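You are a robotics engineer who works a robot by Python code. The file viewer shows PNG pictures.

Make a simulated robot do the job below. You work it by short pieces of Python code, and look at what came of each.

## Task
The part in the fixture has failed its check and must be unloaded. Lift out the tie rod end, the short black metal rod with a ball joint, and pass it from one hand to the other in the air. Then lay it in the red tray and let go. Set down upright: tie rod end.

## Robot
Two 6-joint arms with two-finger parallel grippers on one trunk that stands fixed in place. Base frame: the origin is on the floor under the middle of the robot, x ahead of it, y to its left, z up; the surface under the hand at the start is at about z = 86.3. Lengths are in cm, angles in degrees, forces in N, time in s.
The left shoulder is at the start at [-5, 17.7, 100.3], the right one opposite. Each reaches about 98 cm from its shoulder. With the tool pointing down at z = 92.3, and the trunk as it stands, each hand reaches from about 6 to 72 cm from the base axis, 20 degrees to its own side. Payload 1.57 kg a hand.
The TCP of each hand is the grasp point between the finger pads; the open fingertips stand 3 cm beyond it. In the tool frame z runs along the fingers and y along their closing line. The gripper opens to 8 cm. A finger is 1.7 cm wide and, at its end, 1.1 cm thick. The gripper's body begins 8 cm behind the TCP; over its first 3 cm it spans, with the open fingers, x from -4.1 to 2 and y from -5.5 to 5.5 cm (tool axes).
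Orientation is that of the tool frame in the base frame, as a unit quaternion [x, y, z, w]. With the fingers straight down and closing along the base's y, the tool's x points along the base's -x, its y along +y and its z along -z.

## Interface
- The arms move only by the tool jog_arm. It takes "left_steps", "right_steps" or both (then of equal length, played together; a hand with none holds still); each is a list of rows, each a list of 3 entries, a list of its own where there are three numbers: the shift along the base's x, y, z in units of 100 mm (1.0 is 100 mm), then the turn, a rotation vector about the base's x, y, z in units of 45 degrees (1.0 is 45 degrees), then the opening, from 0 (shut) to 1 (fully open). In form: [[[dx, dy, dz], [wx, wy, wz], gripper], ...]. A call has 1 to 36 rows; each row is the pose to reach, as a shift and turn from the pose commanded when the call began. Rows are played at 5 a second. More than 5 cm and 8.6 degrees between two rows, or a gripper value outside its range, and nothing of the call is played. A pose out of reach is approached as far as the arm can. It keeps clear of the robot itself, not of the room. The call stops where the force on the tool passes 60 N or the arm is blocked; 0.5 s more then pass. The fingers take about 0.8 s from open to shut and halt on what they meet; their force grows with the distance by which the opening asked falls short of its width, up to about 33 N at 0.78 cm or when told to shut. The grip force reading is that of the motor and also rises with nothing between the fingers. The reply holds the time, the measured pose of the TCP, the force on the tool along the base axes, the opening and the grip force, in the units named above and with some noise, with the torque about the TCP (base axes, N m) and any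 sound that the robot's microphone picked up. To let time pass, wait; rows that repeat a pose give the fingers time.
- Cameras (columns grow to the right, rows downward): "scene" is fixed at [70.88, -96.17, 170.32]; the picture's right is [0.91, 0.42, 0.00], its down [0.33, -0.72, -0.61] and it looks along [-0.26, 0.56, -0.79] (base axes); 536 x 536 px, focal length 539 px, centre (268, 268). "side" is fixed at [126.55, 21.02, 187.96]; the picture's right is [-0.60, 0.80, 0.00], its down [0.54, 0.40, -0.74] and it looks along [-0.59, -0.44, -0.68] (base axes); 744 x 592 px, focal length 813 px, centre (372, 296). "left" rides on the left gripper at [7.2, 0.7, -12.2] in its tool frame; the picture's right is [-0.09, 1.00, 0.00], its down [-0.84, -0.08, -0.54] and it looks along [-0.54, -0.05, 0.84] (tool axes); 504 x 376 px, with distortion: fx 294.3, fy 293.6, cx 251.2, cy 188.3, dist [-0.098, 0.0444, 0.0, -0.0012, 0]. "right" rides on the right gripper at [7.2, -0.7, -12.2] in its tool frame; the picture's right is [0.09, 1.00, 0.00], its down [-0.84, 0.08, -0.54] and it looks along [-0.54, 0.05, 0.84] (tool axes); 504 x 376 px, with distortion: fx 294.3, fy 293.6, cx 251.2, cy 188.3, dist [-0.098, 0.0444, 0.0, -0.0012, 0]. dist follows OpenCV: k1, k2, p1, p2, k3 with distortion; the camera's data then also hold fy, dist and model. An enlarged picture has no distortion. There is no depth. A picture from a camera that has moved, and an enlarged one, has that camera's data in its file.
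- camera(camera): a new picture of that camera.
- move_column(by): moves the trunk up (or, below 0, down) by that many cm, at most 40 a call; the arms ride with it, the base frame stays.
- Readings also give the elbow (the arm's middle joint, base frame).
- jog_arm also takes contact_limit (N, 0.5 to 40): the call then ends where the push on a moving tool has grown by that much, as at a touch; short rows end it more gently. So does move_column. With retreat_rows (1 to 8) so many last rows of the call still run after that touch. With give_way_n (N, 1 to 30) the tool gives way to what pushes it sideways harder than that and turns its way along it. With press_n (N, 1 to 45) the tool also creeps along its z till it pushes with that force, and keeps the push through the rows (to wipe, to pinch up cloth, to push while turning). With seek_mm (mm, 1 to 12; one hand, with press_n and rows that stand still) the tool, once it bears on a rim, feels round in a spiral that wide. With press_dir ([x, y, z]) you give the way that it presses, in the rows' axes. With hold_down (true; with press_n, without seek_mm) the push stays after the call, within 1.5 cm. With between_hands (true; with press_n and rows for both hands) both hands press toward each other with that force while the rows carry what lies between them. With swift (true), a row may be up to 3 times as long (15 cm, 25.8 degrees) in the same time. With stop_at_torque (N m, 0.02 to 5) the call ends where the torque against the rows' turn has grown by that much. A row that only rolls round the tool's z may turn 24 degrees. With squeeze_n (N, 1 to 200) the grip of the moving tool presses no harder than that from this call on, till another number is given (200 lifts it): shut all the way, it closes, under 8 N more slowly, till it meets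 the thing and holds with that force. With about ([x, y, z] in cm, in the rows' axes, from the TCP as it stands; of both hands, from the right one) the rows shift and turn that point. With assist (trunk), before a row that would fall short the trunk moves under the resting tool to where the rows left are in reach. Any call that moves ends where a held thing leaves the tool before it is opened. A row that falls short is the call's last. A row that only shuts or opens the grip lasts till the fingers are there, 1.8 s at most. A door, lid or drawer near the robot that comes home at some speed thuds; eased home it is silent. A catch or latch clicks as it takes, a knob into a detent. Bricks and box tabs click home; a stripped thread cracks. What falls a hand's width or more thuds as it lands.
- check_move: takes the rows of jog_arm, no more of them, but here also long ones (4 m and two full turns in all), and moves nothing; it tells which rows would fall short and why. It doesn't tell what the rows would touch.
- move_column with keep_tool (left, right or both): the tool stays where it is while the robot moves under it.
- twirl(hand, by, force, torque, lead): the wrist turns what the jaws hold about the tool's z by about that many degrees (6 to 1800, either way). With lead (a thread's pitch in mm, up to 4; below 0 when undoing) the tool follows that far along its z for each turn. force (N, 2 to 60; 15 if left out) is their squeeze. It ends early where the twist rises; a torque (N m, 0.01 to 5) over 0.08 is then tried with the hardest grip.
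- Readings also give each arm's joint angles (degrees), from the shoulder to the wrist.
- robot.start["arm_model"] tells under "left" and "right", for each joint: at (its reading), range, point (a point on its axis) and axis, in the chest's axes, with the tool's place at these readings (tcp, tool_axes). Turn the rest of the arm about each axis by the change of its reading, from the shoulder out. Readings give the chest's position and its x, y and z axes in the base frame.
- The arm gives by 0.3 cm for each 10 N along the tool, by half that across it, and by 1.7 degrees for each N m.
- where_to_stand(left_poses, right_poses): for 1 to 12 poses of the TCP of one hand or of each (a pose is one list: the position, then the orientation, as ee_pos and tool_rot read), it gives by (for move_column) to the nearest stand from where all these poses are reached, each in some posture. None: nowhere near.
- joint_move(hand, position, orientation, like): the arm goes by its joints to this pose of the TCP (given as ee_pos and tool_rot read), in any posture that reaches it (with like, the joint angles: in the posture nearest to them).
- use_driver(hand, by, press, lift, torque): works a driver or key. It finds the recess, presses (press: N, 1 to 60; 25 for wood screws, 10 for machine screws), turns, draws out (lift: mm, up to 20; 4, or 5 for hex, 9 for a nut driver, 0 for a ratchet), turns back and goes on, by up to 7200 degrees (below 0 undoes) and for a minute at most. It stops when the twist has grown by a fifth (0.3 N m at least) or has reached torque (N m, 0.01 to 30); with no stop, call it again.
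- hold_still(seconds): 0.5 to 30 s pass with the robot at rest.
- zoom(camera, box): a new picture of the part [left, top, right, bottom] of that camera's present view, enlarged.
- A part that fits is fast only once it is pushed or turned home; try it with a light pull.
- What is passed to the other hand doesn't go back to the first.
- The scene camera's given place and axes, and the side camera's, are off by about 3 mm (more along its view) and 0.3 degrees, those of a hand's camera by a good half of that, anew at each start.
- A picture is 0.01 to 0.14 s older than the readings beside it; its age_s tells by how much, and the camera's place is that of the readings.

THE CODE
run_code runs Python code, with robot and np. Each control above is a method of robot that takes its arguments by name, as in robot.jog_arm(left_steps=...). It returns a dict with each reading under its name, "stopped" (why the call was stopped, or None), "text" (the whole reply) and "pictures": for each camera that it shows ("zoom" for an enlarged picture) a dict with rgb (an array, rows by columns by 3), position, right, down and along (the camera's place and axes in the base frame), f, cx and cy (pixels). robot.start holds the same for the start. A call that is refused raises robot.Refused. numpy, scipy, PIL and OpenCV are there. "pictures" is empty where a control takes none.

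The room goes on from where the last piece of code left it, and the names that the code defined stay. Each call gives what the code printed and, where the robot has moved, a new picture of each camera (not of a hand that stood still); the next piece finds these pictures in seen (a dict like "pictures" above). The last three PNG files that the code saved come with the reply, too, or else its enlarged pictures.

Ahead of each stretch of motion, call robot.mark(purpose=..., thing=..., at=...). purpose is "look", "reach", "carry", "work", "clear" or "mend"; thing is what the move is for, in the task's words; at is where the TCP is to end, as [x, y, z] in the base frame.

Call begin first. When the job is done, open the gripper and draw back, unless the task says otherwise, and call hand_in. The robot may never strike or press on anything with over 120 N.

Request:
begin()

```text
The code runs in /workdir/runs/start0.
t: 0.0
left_ee_pos: [51.04, -6.37, 117.31]
left_tool_rot: [0.0, 1.0, -0.001, 0.0]
left_contact_force: [-0.4, 0.4, 0.0]
left_wrist_torque: [0.0, 0.0, 0.0]
left_finger_gap: 8.01
left_finger_force: 0.0
left_joint angles: [-25.5, 34.9, 0.0, 55.5, -3.3, 83.1, 25.7]
left_elbow: [16.36, 9.41, 125.78]
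right_ee_pos: [31.21, -46.38, 122.28]
right_tool_rot: [-0.001, 1.0, 0.0, 0.0]
right_contact_force: [0.3, -0.1, -0.2]
right_wrist_torque: [0.0, -0.01, -0.01]
right_finger_gap: 7.98
right_finger_force: 0.0
right_joint angles: [43.8, 5.4, 0.0, 63.2, 5.3, 84.5, -44.0]
right_elbow: [1.99, -19.92, 133.56]
trunk travel left (down, up): [-28.4, 4.3]
chest position: [-7.8, -0.05, 100.74]
chest axes: [[0.9912, -0.0002, -0.1327], [0.0002, 1.0, 0.0], [0.1327, 0.0, 0.9912]]
at 0 s; pictures: scene, right, left, side
```

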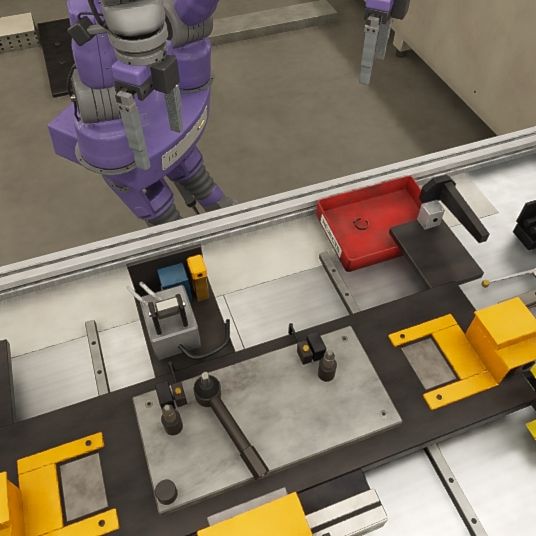

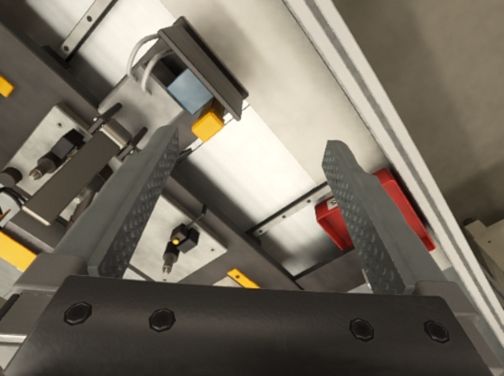

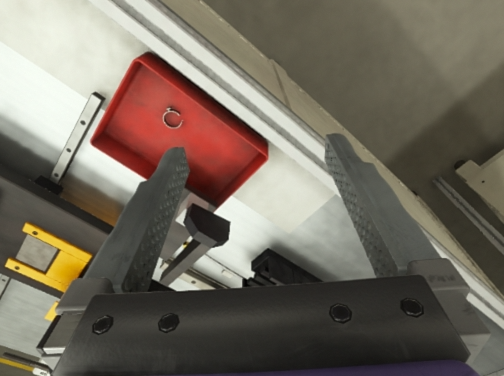

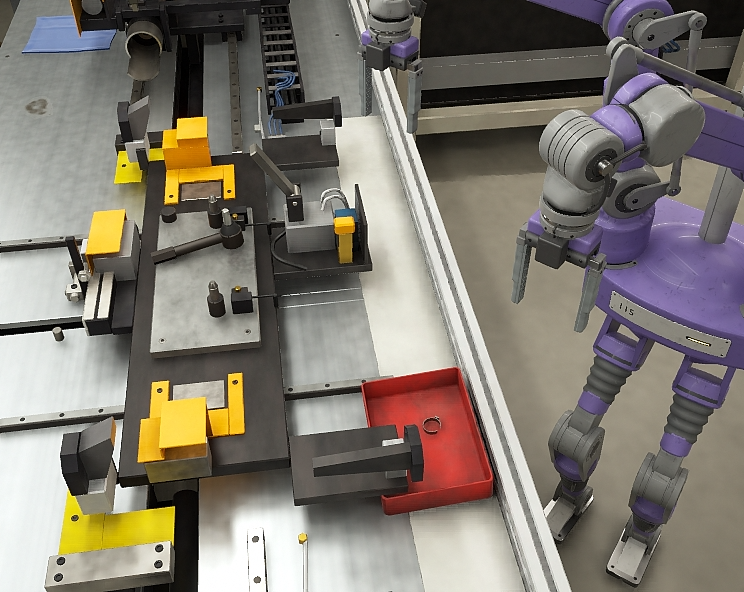

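```python
from PIL import Image
import json
print(robot.start.keys())
print(robot.start['arm_model'])
for k,v in robot.start['pictures'].items():
    print(k,{a:b for a,b in v.items() if a!='rgb'})
z1=robot.zoom(camera='scene',box=[150,350,290,490])['pictures']['zoom']
z2=robot.zoom(camera='side',box=[140,180,280,290])['pictures']['zoom']
z3=robot.zoom(camera='side',box=[280,340,520,530])['pictures']['zoom']
for i,z in enumerate([z1,z2,z3]):
    Image.fromarray(z['rgb']).save(f'z{i}.png'); print({a:b for a,b in z.items() if a!='rgb'}, z['rgb'].shape)
```

```text
dict_keys(['stopped', 'text', 't', 'left_ee_pos', 'left_tool_rot', 'left_contact_force', 'left_wrist_torque', 'left_finger_gap', 'left_finger_force', 'left_joint angles', 'left_elbow', 'right_ee_pos', 'right_tool_rot', 'right_contact_force', 'right_wrist_torque', 'right_finger_gap', 'right_finger_force', 'right_joint angles', 'right_elbow', 'trunk travel left (down, up)', 'chest position', 'chest axes', 'pictures', 'arm_model'])
{'left': {'at': [-25.48, 34.93, 0.0, 55.54, -3.3, 83.12, 25.67], 'range': [[-129.0, 129.0], [-52.0, 84.0], [0.0, 0.0], [28.0, 167.0], [-164.0, 164.0], [-115.0, 115.0], [-172.0, 172.0]], 'point': [[3.0, 17.66, -16.19], [3.0, 17.66, 0.0], [8.32, 15.12, 8.44], [20.74, 9.2, 28.14], [44.32, -2.04, 46.06], [53.35, -6.34, 46.06], [54.21, -6.34, 39.62]], 'axis': [[0.0, 0.0, 1.0], [0.0, 0.0, 0.0], [0.0, 0.0, 0.0], [0.0, 0.0, 0.0], [-0.9027, 0.4303, 0.0], [0.4296, 0.9012, 0.0576], [-0.1328, 0.0, 0.9912]], 'slides': [False, False, False, False, False, False, False], 'tcp': [56.27, -6.34, 24.26], 'tool_axes': [[-0.9912, 0.0002, -0.1328], [0.0002, 1.0, 0.0], [0.1328, 0.0, -0.9912]]}, 'right': {'at': [43.77, 5.45, 0.0, 63.21, 5.3, 84.49, -44.01], 'range': [[-129.0, 129.0], [-52.0, 84.0], [0.0, 0.0], [28.0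, 167.0], [-164.0, 164.0], [-115.0, 115.0], [-172.0, 172.0]], 'point': [[3.0, -17.66, -16.19], [3.0, -17.66, 0.0], [3.71, -18.33, 10.25], [5.35, -19.91, 34.17], [25.78, -39.47, 48.44], [33.0, -46.39, 48.44], [33.86, -46.39, 42.0]], 'axis': [[0.0, 0.0, -1.0], [0.0, 0.0, 0.0], [0.0, 0.0, 0.0], [0.0, 0.0, 0.0], [0.7222, -0.6917, 0.0], [0.6888, 0.7191, 0.0923], [0.1329, -0.0001, -0.9911]], 'slides': [False, False, False, False, False, False, False], 'tcp': [35.92, -46.39, 26.64], 'tool_axes': [[-0.9911, 0.0002, -0.1329], [0.0002, 1.0, -0.0001], [0.1329, -0.0001, -0.9911]]}}
scene {'position': array([ 70.88, -96.17, 170.32]), 'right': array([0.9086, 0.4177, 0.    ]), 'down': array([ 0.3302, -0.7183, -0.6124]), 'along': array([-0.2558,  0.5564, -0.7906]), 'f': 539.1, 'cx': 268.0, 'cy': 268.0, 'age_s': 0.027}
right {'position': array([ 23.98, -46.96, 134.59]), 'right': array([-0.0897,  0.996 , -0.0014]), 'down': array([0.8362, 0.0761, 0.5431]), 'along': array([ 0.541 ,  0.0475, -0.8397]), 'f': 294.3, 'cx': 251.2, 'cy': 188.3, 'fy': 293.6, 'dist': array([-0.098 ,  0.0444,  0.    , -0.0012,  0.    ]), 'model': 'radial', 'age_s': 0.052}
left {'position': array([ 43.75,  -5.57, 129.34]), 'right': array([ 9.350e-02,  9.956e-01, -4.000e-04]), 'down': array([ 0.8368, -0.0783,  0.5418]), 'along': array([ 0.5394, -0.051 , -0.8405]), 'f': 294.3, 'cx': 251.2, 'cy': 188.3, 'fy': 293.6, 'dist': array([-0.098 ,  0.0444,  0.    , -0.0012,  0.    ]), 'model': 'radial', 'age_s': 0.051}
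side {'position': array([126.55,  21.02, 187.96]), 'right': array([-0.5951,  0.8037,  0.    ]), 'down': array([ 0.5426,  0.4018, -0.7377]), 'along': array([-0.5929, -0.439 , -0.6751]), 'f': 813.3, 'cx': 372.0, 'cy': 296.0, 'age_s': 0.047}
{'position': array([ 70.88, -96.17, 170.32]), 'right': array([0.9086, 0.4177, 0.    ]), 'down': array([ 0.3302, -0.7183, -0.6124]), 'along': array([-0.2558,  0.5564, -0.7906]), 'f': 2063.9, 'cx': 451.8, 'cy': -313.9, 'age_s': 0.027} (536, 536, 3)
{'position': array([126.55,  21.02, 187.96]), 'right': array([-0.5951,  0.8037,  0.    ]), 'down': array([ 0.5426,  0.4018, -0.7377]), 'along': array([-0.5929, -0.439 , -0.6751]), 'f': 4321.9, 'cx': 1232.9, 'cy': 620.2, 'age_s': 0.047} (592, 744, 3)
{'position': array([126.55,  21.02, 187.96]), 'right': array([-0.5951,  0.8037,  0.    ]), 'down': array([ 0.5426,  0.4018, -0.7377]), 'along': array([-0.5929, -0.439 , -0.6751]), 'f': 2521.1, 'cx': 285.2, 'cy': -134.9, 'age_s': 0.047} (592, 744, 3)
at 0 s; pictures: z0.png, z1.png, z2.png
```

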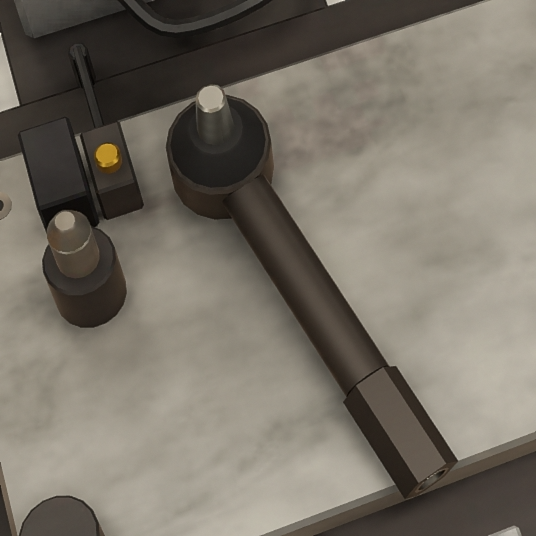

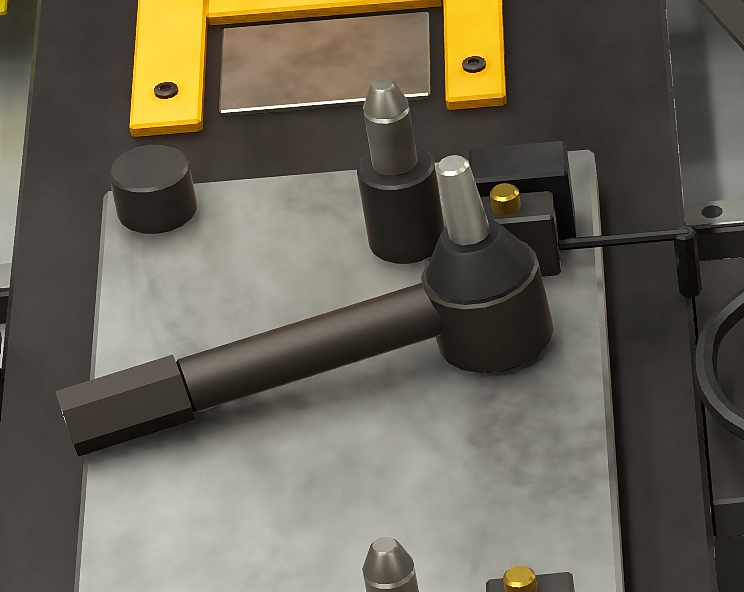

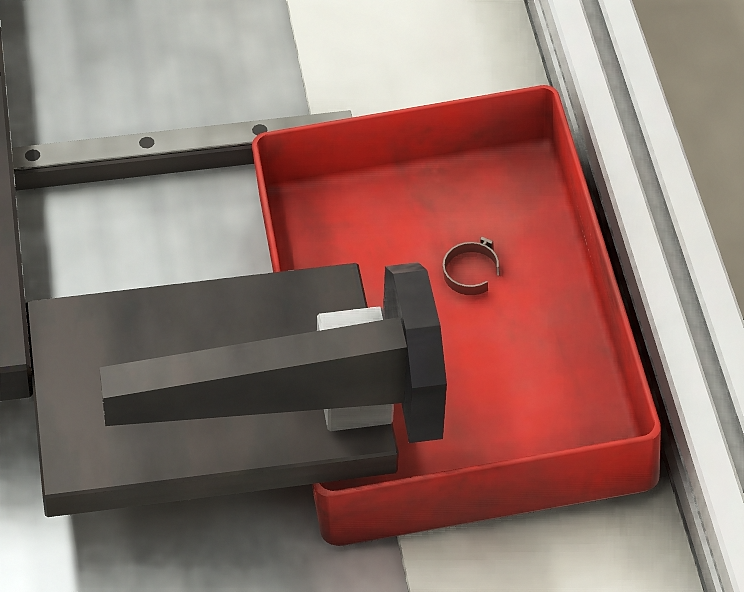

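```python
z4=robot.zoom(camera='scene',box=[305,150,505,310])['pictures']['zoom']
z5=robot.zoom(camera='left',box=[70,30,310,290])['pictures']['zoom']
z6=robot.zoom(camera='right',box=[0,0,270,300])['pictures']['zoom']
for i,z in enumerate([z4,z5,z6]):
    Image.fromarray(z['rgb']).save(f'z{i}.png'); print({a:b for a,b in z.items() if a!='rgb'}, z['rgb'].shape)
```

```text
{'position': array([ 70.88, -96.17, 170.32]), 'right': array([0.9086, 0.4177, 0.    ]), 'down': array([ 0.3302, -0.7183, -0.6124]), 'along': array([-0.2558,  0.5564, -0.7906]), 'f': 1444.8, 'cx': -99.2, 'cy': 369.8, 'age_s': 0.027} (536, 536, 3)
{'position': array([ 43.75,  -5.57, 129.34]), 'right': array([ 9.350e-02,  9.956e-01, -4.000e-04]), 'down': array([ 0.8368, -0.0783,  0.5418]), 'along': array([ 0.5394, -0.051 , -0.8405]), 'f': 406.5, 'cx': 341.1, 'cy': 229.9, 'age_s': 0.051} (376, 504, 3)
{'position': array([ 23.98, -46.96, 134.59]), 'right': array([-0.0897,  0.996 , -0.0014]), 'down': array([0.8362, 0.0761, 0.5431]), 'along': array([ 0.541 ,  0.0475, -0.8397]), 'f': 349.6, 'cx': 321.4, 'cy': 236.1, 'age_s': 0.052} (376, 504, 3)
at 0 s; pictures: z0.png, z1.png, z2.png
```

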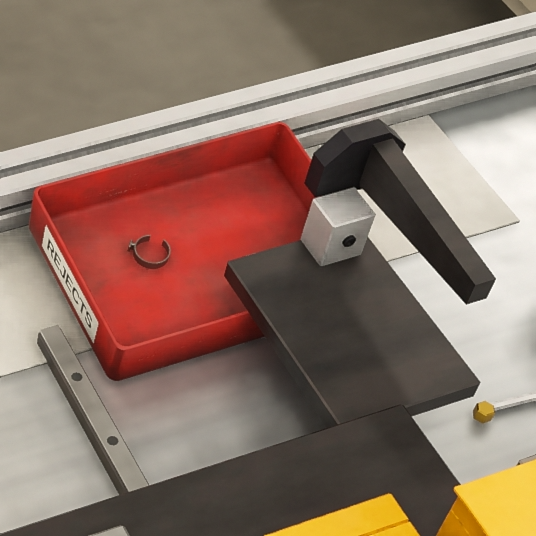

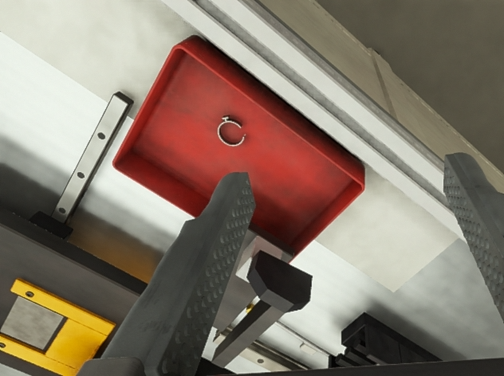

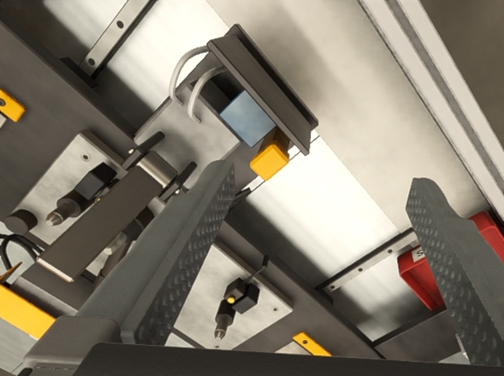

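```python
np.set_printoptions(precision=2,suppress=True)
import cv2
def ray(c,u,v):
    if 'dist' in c:
        K=np.array([[c['f'],0,c['cx']],[0,c['fy'],c['cy']],[0,0,1]])
        p=cv2.undistortPoints(np.array([[[u,v]]],float),K,np.array(c['dist']))[0,0]
        x,y=p
    else:
        x=(u-c['cx'])/c['f']; y=(v-c['cy'])/c['f']
    d=np.array(c['along'])+x*np.array(c['right'])+y*np.array(c['down'])
    return np.array(c['position']),d/np.linalg.norm(d)
def tri(*obs):
    A=np.zeros((3,3));b=np.zeros(3);R=[]
    for c,u,v in obs:
        o,d=ray(c,u,v);M=np.eye(3)-np.outer(d,d);A+=M;b+=M@o;R.append((M,o))
    p=np.linalg.solve(A,b)
    return p,[round(float(np.linalg.norm(M@(p-o))),2) for M,o in R]
def onz(c,u,v,z):
    o,d=ray(c,u,v);return o+d*(z-o[2])/d[2]
def proj(c,p):
    q=np.array(p)-np.array(c['position'])
    x=q@c['right']/(q@c['along']);y=q@c['down']/(q@c['along'])
    if 'dist' in c:
        k1,k2,p1,p2,k3=c['dist'];r2=x*x+y*y;k=1+k1*r2+k2*r2*r2
        x,y=x*k+2*p1*x*y+p2*(r2+2*x*x),y*k+p1*(r2+2*y*y)+2*p2*x*y
    return np.array([c['cx']+c['f']*x,c['cy']+c.get('fy',c['f'])*y])
S=robot.start['pictures']
print('stud top',tri((z1,210,98),(z2,454,164)))
print('pin top',tri((z1,65,220),(z2,384,86)))
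print('yellow',tri((z1,107,154),(z2,504,192)))
print('hex end',tri((z1,431,479),(z2,66,421)))
print('hex top far corner end?',tri((z1,445,460),(z2,60,412)), tri((z1,419,474),(z2,56,391)))
print('hex top at junction',tri((z1,386,367),(z2,181,373)), tri((z1,360,381),(z2,174,355)))
print('tray corners')
print(tri((z4,36,188),(z3,553,88),(z5,194,35)))
print(tri((z4,286,124),(z3,659,433),(z5,366,165)))
print(tri((z4,118,348),(z3,254,137),(z5,113,165)))
print(tri((z3,316,487),(z5,291,262)))
print('ring',tri((z4,151,250),(z3,471,264),(z5,232,132)))
print('plate over corner',tri((z4,227,262),(z3,358,263)))
print('plate far corner',tri((z4,479,382),(z3,43,495)))
print('plate near corner',tri((z4,338,422),(z3,28,301)))
print('clamp tip',tri((z4,495,280),(z3,103,397)))
```

```text
stud top (array([ 48.66, -68.94, 102.16]), [0.09, 0.09])
pin top (array([ 46.05, -74.89, 101.33]), [0.06, 0.06])
yellow (array([ 44.88, -70.9 ,  97.88]), [0.06, 0.06])
hex end (array([ 60.79, -76.06,  95.7 ]), [0.04, 0.04])
hex top far corner end? (array([ 61.17, -75.56,  96.64]), [0.05, 0.05]) (array([ 60.57, -76.4 ,  96.73]), [0.05, 0.05])
hex top at junction (array([ 57.8 , -73.51,  96.99]), [0.1, 0.1]) (array([ 57.23, -74.38,  97.  ]), [0.05, 0.05])
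tray corners
(array([ 47.29, -19.66,  90.96]), [0.17, 0.92, 1.0])
(array([61.96, -4.92, 90.59]), [0.91, 0.58, 0.97])
(array([ 58.4 , -31.28,  90.09]), [0.32, 0.28, 0.51])
(array([ 73.35, -15.52,  90.09]), [1.08, 1.08])
ring (array([ 56.93, -18.83,  87.54]), [0.28, 0.28, 0.47])
plate over corner (array([ 62.88, -21.83,  91.74]), [0.07, 0.07])
plate far corner (array([ 81.8 , -25.46,  91.88]), [0.02, 0.02])
plate near corner (array([ 73.99, -32.94,  91.98]), [0.13, 0.13])
clamp tip (array([ 80.05, -23.06,  99.16]), [0.04, 0.04])
at 0 s; pictures: none, as the robot has not moved
```

```python
def Z(cam,box,name=None):
    z=robot.zoom(camera=cam,box=box)['pictures']['zoom']
    if name: Image.fromarray(z['rgb']).save(name)
    return z
a1=Z('scene',[110,235,250,375],'z0.png')
a2=Z('side',[230,130,390,290],'z1.png')
a3=Z('right',[0,80,180,240],'z2.png')
```

```text
at 0 s; pictures: z0.png, z1.png, z2.png
```

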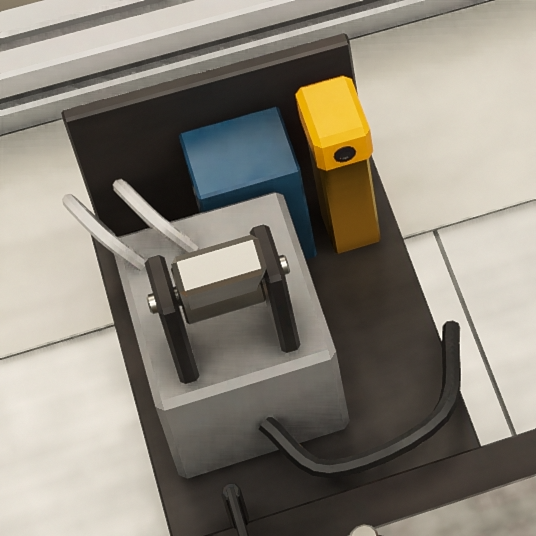

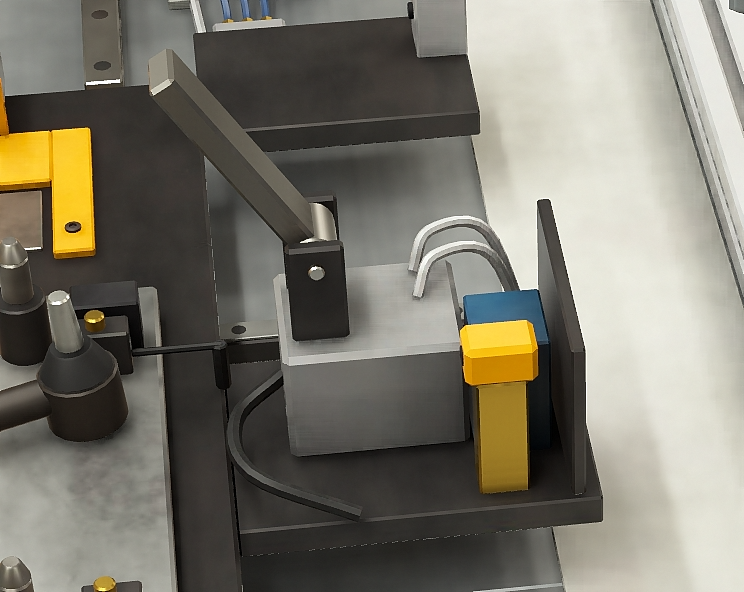

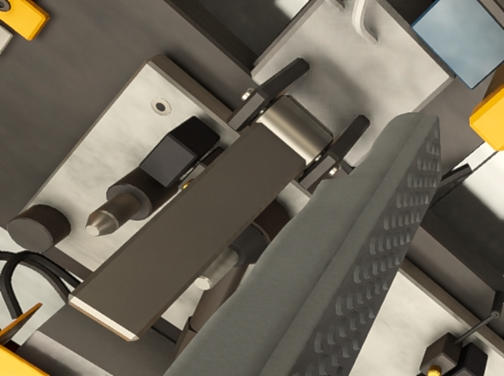

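```python
print('arm tip corner A (-x-y)',tri((a1,177,261),(a2,167,50),(a3,72,295)))
print('arm tip corner B',tri((a1,252,240),(a2,169,80),(a3,138,338)))
print('arm tip low A',tri((a1,183,287),(a2,149,62)))
print('arm tip low B',tri((a1,259,266),(a2,151,94)))
print('pivot B',tri((a1,287,264),(a2,316,273)))
print('stud',tri((z1,210,98),(z2,454,164),(a3,202,284)))
print('pin',tri((z1,65,220),(z2,384,86),(a3,92,231)))
print('yellow top',tri((a1,330,100),(a2,499,335)))
print('back plate top',tri((a1,348,36),(a2,578,350)),tri((a1,64,114),(a2,544,200)))
from scipy.spatial.transform import Rotation as Rot
def toolR(xdir_deg,lean=0,side=0):
    # tool x azimuth; lean>0: hand's body leans toward the tool x azimuth; side: roll about the rod axis
    a=np.radians(xdir_deg);x=np.array([np.cos(a),np.sin(a),0]);z=np.array([0,0,-1.]);y=np.cross(z,x)
    R=Rot.from_matrix(np.c_[x,y,z])
    ax=np.cross([0,0,1.],x)
    return Rot.from_rotvec(x*np.radians(side))*Rot.from_rotvec(ax*np.radians(lean))*R
H=np.array([48.3,-68.7,96.4]);E=np.array([60.79,-76.06,95.7]);u=(E-H)/np.linalg.norm(E-H)
for s in [4,6,8]:
    for lean in [-30,-20,-10,0,10,20]:
        p=H+u*s+[0,0,1.5]
        r=robot.where_to_stand(right_poses=[list(p)+list(toolR(149.5,lean).as_quat())])
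        print(s,lean,r['text'])
```

```text
arm tip corner A (-x-y) (array([ 41.68, -66.99, 113.09]), [0.07, 0.09, 0.07])
arm tip corner B (array([ 43.63, -65.09, 113.13]), [0.16, 0.11, 0.15])
arm tip low A (array([ 42.23, -67.56, 112.51]), [0.02, 0.02])
arm tip low B (array([ 44.07, -65.73, 112.42]), [0.03, 0.03])
pivot B (array([ 40.33, -59.93, 102.57]), [0.09, 0.09])
stud (array([ 48.81, -68.93, 102.38]), [0.13, 0.19, 0.15])
pin (array([ 46.17, -74.91, 101.55]), [0.07, 0.2, 0.16])
yellow top (array([ 37.25, -51.11, 101.09]), [0.06, 0.06])
back plate top (array([ 36.  , -47.47, 100.96]), [0.07, 0.07]) (array([ 27.05, -56.32, 100.9 ]), [0.08, 0.08])
4 -30 by: None
4 -20 by: None
4 -10 by: None
4 0 by: None
4 10 by: None
4 20 by: None
6 -30 by: None
6 -20 by: None
6 -10 by: None
6 0 by: None
6 10 by: None
6 20 by: None
8 -30 by: None
8 -20 by: None
8 -10 by: None
8 0 by: None
8 10 by: None
8 20 by: None
at 0 s; pictures: scene, side
```

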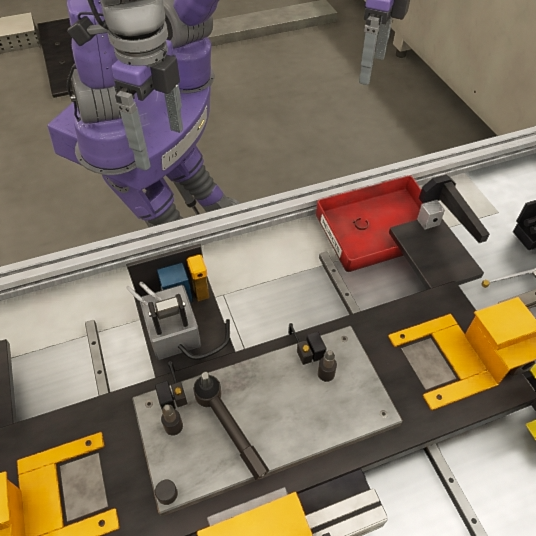

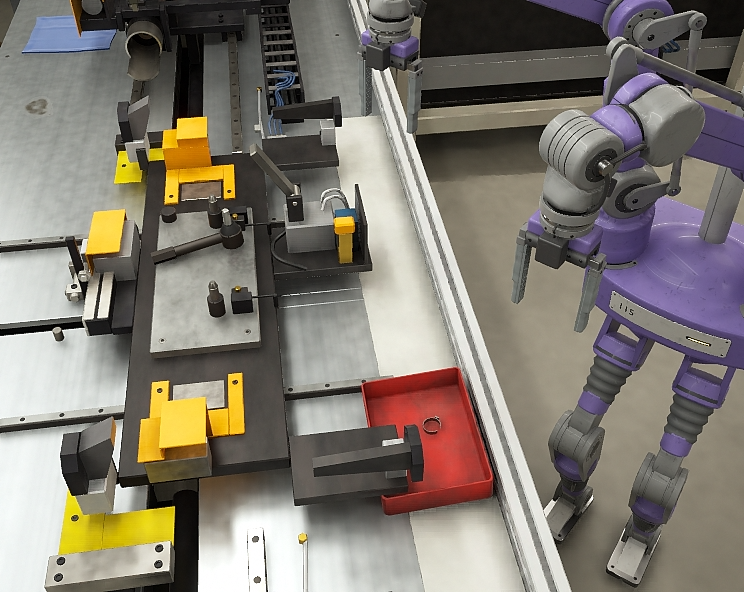

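```python
cur={'right':(np.array(robot.start['right_ee_pos']),Rot.from_quat(robot.start['right_tool_rot'])),
     'left':(np.array(robot.start['left_ee_pos']),Rot.from_quat(robot.start['left_tool_rot']))}
def row(h,p,R,g):
    p0,R0=cur[h]
    return [[float(v) for v in (np.array(p)-p0)/10],[float(v) for v in np.degrees((R*R0.inv()).as_rotvec())/45],float(g)]
def chk(h,p,R):
    return robot.check_move(**{h+'_steps':[row(h,p,R,1)]})
for s in [0,4,8]:
    for lean in [0,15,30,45,60]:
        p=H+u*s+[0,0,1.5]
        r=chk('right',p,toolR(149.5,lean))
        print(s,lean,r['text'])
print(r.keys())
```

```text
0 0 right hand would fall short: row 1 (row 1: the arm is stretched; short by 2.1 cm and 2.0 degrees; no clear posture reaches the last pose from here; it does with the tool turned by [7.0, -29.0, 0.0] degrees about the base axes; with assist the robot looks for a place from which the rows are in reach)
0 15 every row is in reach
0 30 every row is in reach
0 45 every row is in reach
0 60 every row is in reach
4 0 right hand would fall short: row 1 (row 1: the arm is stretched; short by 8.7 cm and 6.0 degrees; no clear posture reaches the last pose from here; it does with the tool turned by [-15.0, -26.0, 0.0] degrees about the base axes; with assist the robot looks for a place from which the rows are in reach)
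4 15 every row is in reach
4 30 every row is in reach
4 45 every row is in reach
4 60 every row is in reach
8 0 right hand would fall short: row 1 (row 1: the arm is stretched; short by 14.5 cm and 10.0 degrees; no clear posture reaches the last pose from here; with assist the robot looks for a place from which the rows are in reach)
8 15 right hand would fall short: row 1 (row 1: the arm is stretched; short by 6.1 cm and 5.0 degrees; no clear posture reaches the last pose from here; it does with the tool turned by [-15.0, -26.0, 0.0] degrees about the base axes; with assist the robot looks for a place from which the rows are in reach)
8 30 every row is in reach
8 45 every row is in reach
8 60 every row is in reach
dict_keys(['stopped', 'text', 'every row is in reach', 'pictures'])
at 0 s; pictures: scene, side
```

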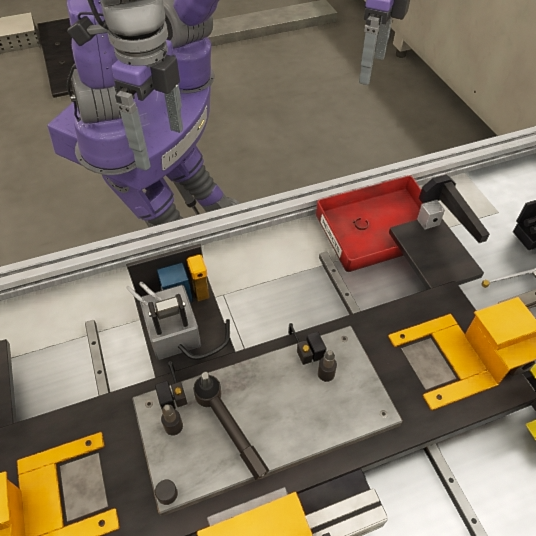

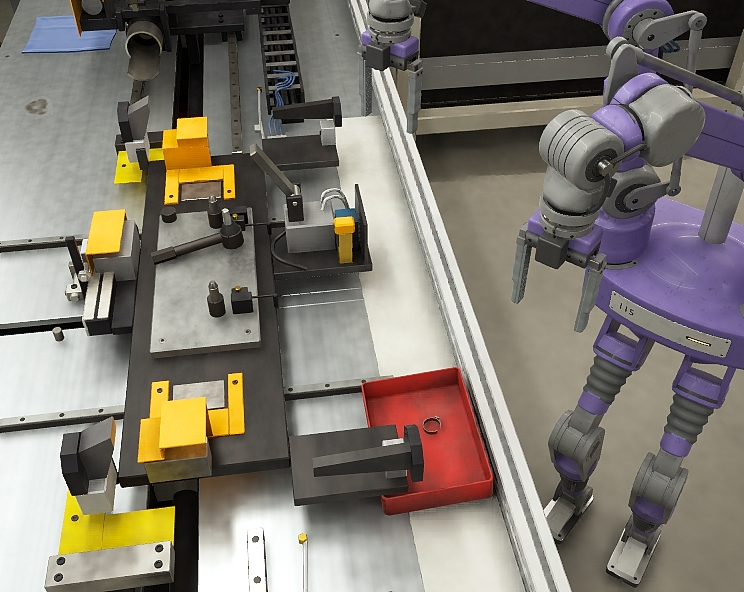

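```python
b1=Z('scene',[40,0,220,180],'z0.png')
b2=Z('side',[480,70,744,340],'z1.png')
b3=Z('side',[320,0,460,140],'z2.png')
```

```text
at 0 s; pictures: z0.png, z1.png, z2.png
```

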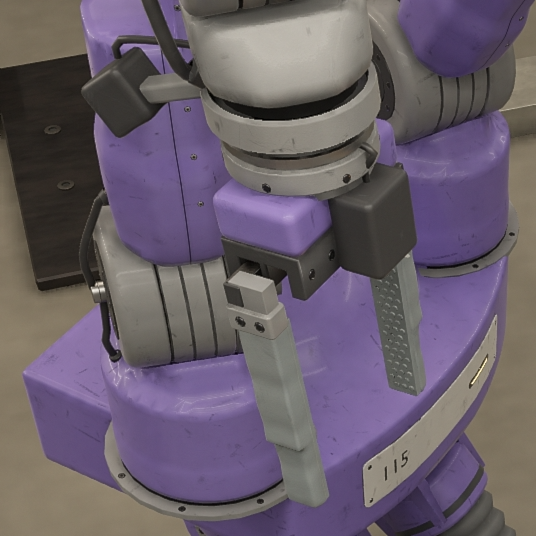

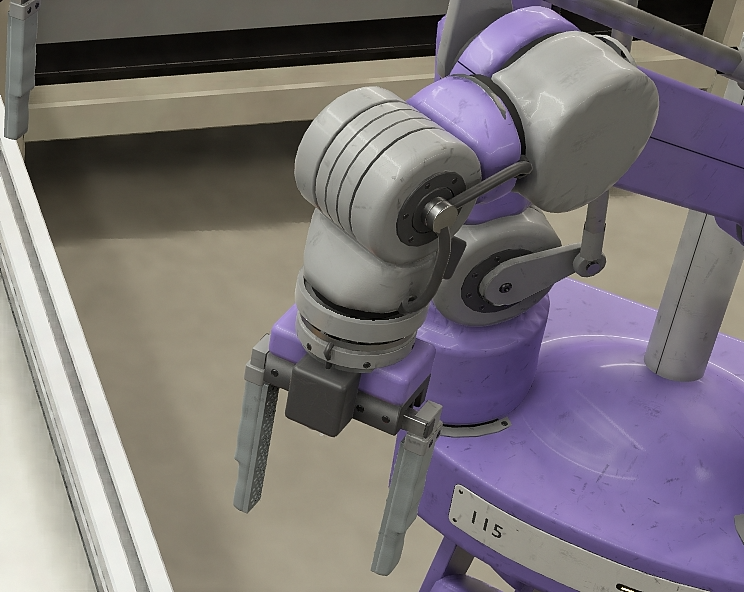

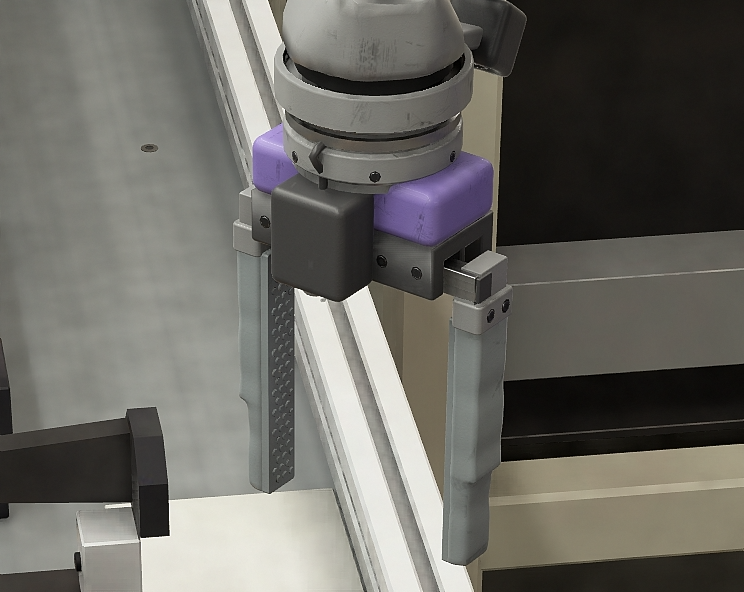

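```python
pr,Rr=cur['right'];pl,Rl=cur['left']
c,e=tri((b1,122,92),(b3,488,33));print('cam cube',Rr.inv().apply(c-pr),e)
d=np.linalg.norm(c-b1['position']);print('px/cm',b1['f']/((c-b1['position'])@b1['along']))
for zt in [3,0,-7,-8,-10,-12,-14,-16,-18,-22]:
    print(zt,proj(b1,pr+Rr.apply([0,0,zt])),proj(b3,pr+Rr.apply([0,0,zt])),proj(b2,pl+Rl.apply([0,0,zt])), b2['f']/((pl+Rl.apply([0,0,zt])-b2['position'])@b2['along']),b3['f']/((pr+Rr.apply([0,0,zt])-b3['position'])@b3['along']))
CP=np.array(robot.start['chest position']);CA=np.array(robot.start['chest axes'])
def ik(h,p,R,CP=CP,CA=CA):
    w=np.array(p)+R.apply([0,0,-22]);wc=CA@(w-CP)-np.array([3,17.66 if h=='left' else -17.66,0])
    yaw=np.arctan2(wc[1],wc[0]);r=np.hypot(wc[0],wc[1])-10;D=np.hypot(r,wc[2]);L1,L2=34.32,31.68
    a=np.arctan2(r,wc[2])
    q2=a-np.arccos(np.clip((L1**2+D**2-L2**2)/(2*L1*D),-1,1));q4=a+np.arccos(np.clip((L2**2+D**2-L1**2)/(2*L2*D),-1,1))
    fdir=CA.T@np.array([np.cos(yaw),np.sin(yaw),0])
    return dict(w=w,yaw=np.degrees(yaw),D=D,q2=np.degrees(q2),q4=np.degrees(q4),fdir=fdir)
for s,lean,side in [(4,10,0),(4,12,0),(4,13,0),(4,14,0),(4,15,0),(4,20,0),(4,25,0),(4,30,0),(4,10,15),(4,10,-15),(4,12,15),(4,12,-15),(4,8,-25),(4,8,25)]:
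    p=H+u*s+[0,0,1.5];R=toolR(149.5,lean,side);k=ik('right',p,R)
    print(s,lean,side,k['w'],round(k['D'],2),round(k['q4']-k['q2'],1),chk('right',p,R)['text'][:100],robot.where_to_stand(right_poses=[list(p)+list(R.as_quat())])['text'])
```

```text
cam cube [  8.62  -0.77 -13.02] [0.1, 0.1]
px/cm 23.85298182215418
3 [365.92 436.59] [362.54 521.06] [312.04 534.87] 16.739919823107414 25.957575950535723
0 [356.13 386.39] [363.58 451.38] [319.57 497.91] 17.064806567340703 26.360560682663785
-7 [330.72 256.1 ] [366.12 280.06] [338.33 405.83] 17.874243612016663 27.351346912859384
-8 [326.76 235.79] [366.5  254.52] [341.15 391.96] 17.996188669900324 27.49900056338207
-10 [318.56 193.75] [367.27 202.63] [346.92 363.63] 18.245139579421586 27.79914262978677
-12 [309.98 149.72] [368.06 149.58] [352.85 334.52] 18.50107484968543 28.105908890367534
-14 [300.97 103.53] [368.87  95.35] [358.95 304.57] 18.764292583524583 28.41952108797222
-16 [291.51  55.03] [369.69  39.9 ] [365.22 273.76] 19.035108093239185 28.740210974159016
-18 [281.57   4.04] [370.53 -16.82] [371.68 242.05] 19.313855160660243 29.068220880339805
-22 [ 260.07 -106.22] [ 372.27 -134.23] [385.19 175.76] 19.896579802353774 29.747226684628206
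4 10 0 [ 48.45 -68.79 119.37] 66.91 0.0 right hand would fall short: row 1 (row 1: the arm is stretched; short by 2.2 cm and 2.0 degrees; no by: None
4 12 0 [ 47.8  -68.41 119.23] 66.16 0.0 right hand would fall short: row 1 (row 1: the arm is stretched; short by 0.5 cm and 0.0 degrees; no by: None
4 13 0 [ 47.48 -68.22 119.14] 65.79 9.1 every row is in reach by: None
4 14 0 [ 47.16 -68.03 119.05] 65.42 15.3 every row is in reach by: None
4 15 0 [ 46.84 -67.84 118.96] 65.04 19.6 every row is in reach by: None
4 20 0 [ 45.26 -66.91 118.38] 63.17 33.7 every row is in reach by: None
4 25 0 [ 43.73 -66.01 117.65] 61.31 43.5 every row is in reach by: 0.0
4 30 0 [ 42.26 -65.15 116.76] 59.47 51.4 every row is in reach by: 0.0
4 10 15 [ 51.3  -63.96 118.63] 65.68 11.3 every row is in reach by: None
4 10 -15 [ 45.6  -73.62 118.63] 68.09 0.0 right hand would fall short: row 1 (row 1: the arm is stretched; short by 4.6 cm and 4.0 degrees; no by: None
4 12 15 [ 50.63 -63.61 118.49] 64.93 20.7 every row is in reach by: None
4 12 -15 [ 44.97 -73.21 118.49] 67.35 0.0 right hand would fall short: row 1 (row 1: the arm is stretched; short by 3.1 cm and 3.0 degrees; no by: None
4 8 -25 [ 44.43 -77.11 117.45] 69.56 0.0 right hand would fall short: row 1 (row 1: the arm is stretched; short by 7.6 cm and 8.0 degrees; no by: None
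4 8 25 [ 53.78 -61.24 117.45] 65.63 12.2 every row is in reach by: None
at 0 s; pictures: scene, side
```

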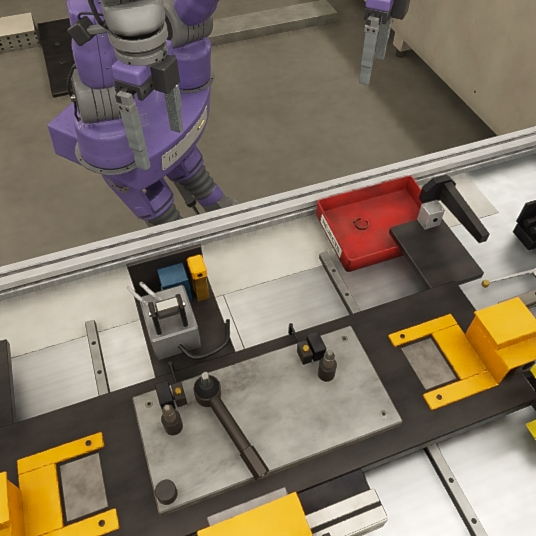

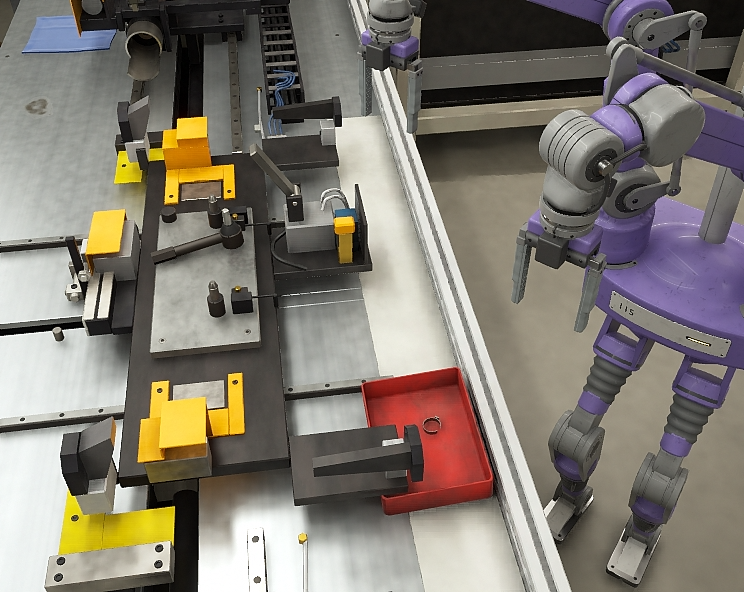

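```python
c1=Z('scene',[310,160,450,300],'z0.png')
c2=Z('side',[330,360,530,520],'z1.png')
c3=Z('left',[80,45,280,255],'z2.png')
for lean in [21,22,23,24]:
    p=H+u*4+[0,0,1.5];R=toolR(149.5,lean,0);k=ik('right',p,R)
    print(lean,round(k['D'],2),robot.where_to_stand(right_poses=[list(p)+list(R.as_quat())])['text'])
```

```text
21 62.8 by: None
22 62.42 by: 0.0
23 62.05 by: 0.0
24 61.68 by: 0.0
at 0 s; pictures: scene, side, z0.png, z1.png, z2.png
```

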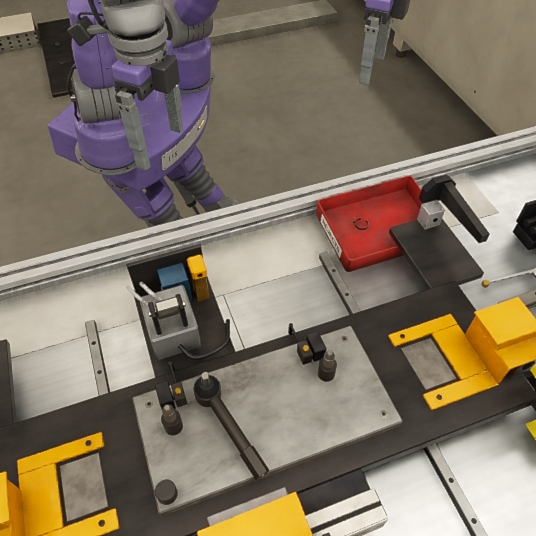

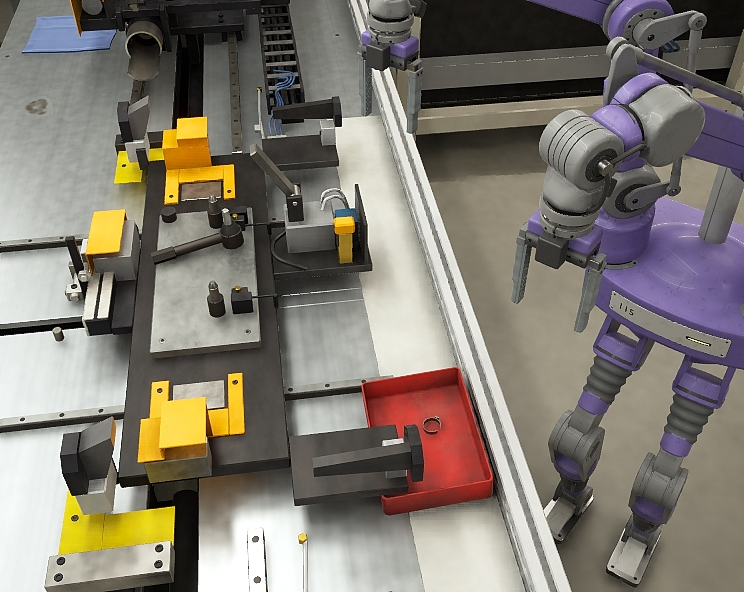

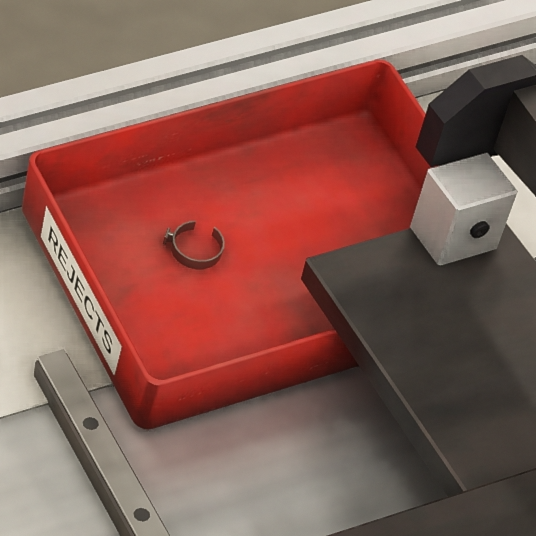

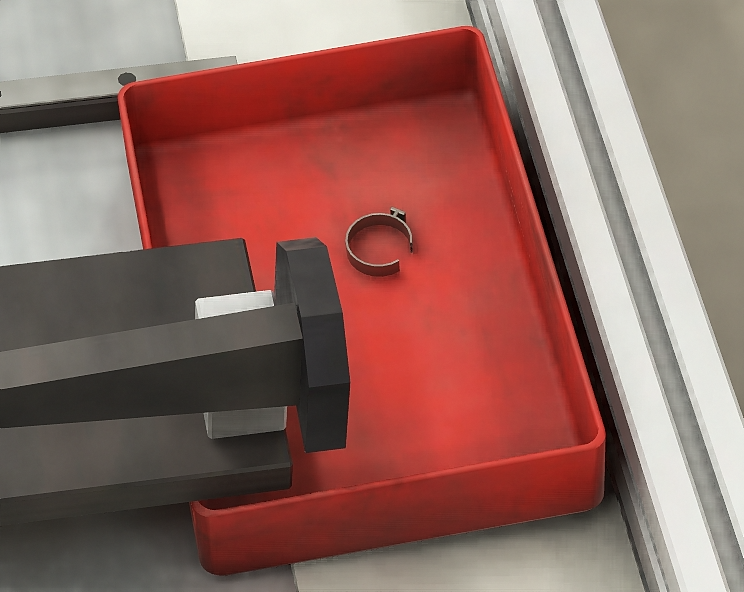

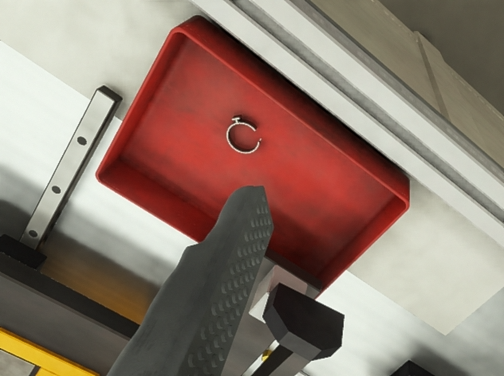

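```python
T0,e0=tri((c1,33,156),(c2,479,30),(c3,175,28));T1,e1=tri((c1,386,61),(c2,601,442),(c3,409,206));T2,e2=tri((c1,157,383),(c2,123,90),(c3,98,178))
print(T0,e0,T1,e1,T2,e2,onz(c2,203,511,T0[2]))
ea=(T1-T0);ea[2]=0;ea/=np.linalg.norm(ea);eb=np.array([ea[1],-ea[0],0]);print(np.degrees(np.arctan2(ea[1],ea[0])))
def ab(p): p=np.array(p);return np.array([(p-T0)@ea,(p-T0)@eb,p[2]])
def fab(a,b,z): q=T0+a*ea+b*eb;q[2]=z;return q
def sh(n,*o):
    p,e=tri(*o);print(n,p,'ab',ab(p),e)
print(ab(T1),ab(T2),ab(onz(c2,203,511,T0[2])))
sh('ring',(c1,199,241),(c2,379,239),(c3,243,137))
sh('ring lug',(c1,167,235),(c2,399,210),(c3,235,117))
sh('overhang',(c1,305,259),(c2,245,239))
print('overhang 2',ab(onz(c2,291,460,91.8)))
sh('block top corner',(c1,427,169),(c2,271,291))
sh('block top corner2',(c1,458,208),(c2,195,299))
sh('black block',(c1,475,68),(c2,318,238))
sh('black block',(c1,431,112),(c2,289,252))
sh('black block',(z4,345,126),(c2,311,314))
sh('black block',(z4,381,120),(c2,349,384))
sh('black block',(c2,349,384),(c3,345,316))
sh('black block',(c2,339,311),(c3,278,284))
sh('black block',(c2,318,238),(c3,278,284))
sh('black block',(c2,346,447),(c3,345,316))
sh('floor corner',(c1,370,108),(c3,362,206))
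sh('bottom corner',(c1,146,428),(c2,138,150))
print('bottom corner z86.3',ab(onz(c1,146,428,86.3)),ab(onz(c2,212,573,86.3)),ab(onz(c2,599,507,86.3)))
d1=Z('scene',[183,368,298,483],'z0.png')
d2=Z('side',[142,190,266,289],'z1.png')
d3=Z('scene',[395,160,495,260],'z2.png')
```

```text
[ 47.64 -20.29  91.54] [0.26, 0.24, 0.36] [62.79 -5.21 91.65] [0.29, 0.13, 0.34] [ 58.57 -31.12  90.11] [0.22, 0.32, 0.44] [ 74.09 -15.7   91.54]
44.86167418486991
[21.38  0.   91.65] [ 0.11 15.39 90.11] [21.98 15.41 91.54]
ring [ 57.01 -18.85  87.68] ab [ 7.66  5.58 87.68] [0.24, 0.24, 0.39]
ring lug [ 55.24 -19.08  87.65] ab [ 6.25  4.5  87.65] [0.26, 0.26, 0.39]
overhang [ 62.87 -21.78  91.72] ab [ 9.74 11.8  91.72] [0.06, 0.06]
overhang 2 [20.42 11.79 91.8 ]
block top corner [ 67.15 -17.59  96.11] ab [15.74 11.85 96.11] [0.01, 0.01]
block top corner2 [ 69.23 -19.65  96.19] ab [15.76 14.77 96.19] [0.0, 0.0]
black block [ 67.68 -15.39 101.37] ab [ 17.66  10.66 101.37] [0.09, 0.09]
black block [ 66.73 -16.86  98.9 ] ab [15.95 11.03 98.9 ] [0.32, 0.32]
black block [ 68.41 -14.16  99.73] ab [19.05 10.31 99.73] [0.96, 0.96]
black block [ 70.25 -11.58  99.23] ab [22.17  9.77 99.23] [0.59, 0.59]
black block [ 69.81 -11.58  97.45] ab [21.86  9.46 97.45] [0.72, 0.72]
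black block [ 66.5  -15.43  96.38] ab [16.8   9.85 96.38] [0.5, 0.5]
black block [ 65.55 -16.02  98.23] ab [15.7   9.6  98.23] [0.62, 0.62]
black block [ 71.05 -11.34  95.68] ab [22.91 10.17 95.68] [0.19, 0.19]
floor corner [62.9  -8.95 91.1 ] ab [18.82  2.72 91.1 ] [0.07, 0.07]
bottom corner [ 58.1  -30.97  86.05] ab [-0.12 14.95 86.05] [0.25, 0.25]
bottom corner z86.3 [-0.18 15.39 86.3 ] [21.36 14.9  86.3 ] [20.64 -0.66 86.3 ]
at 0 s; pictures: z0.png, z1.png, z2.png
```

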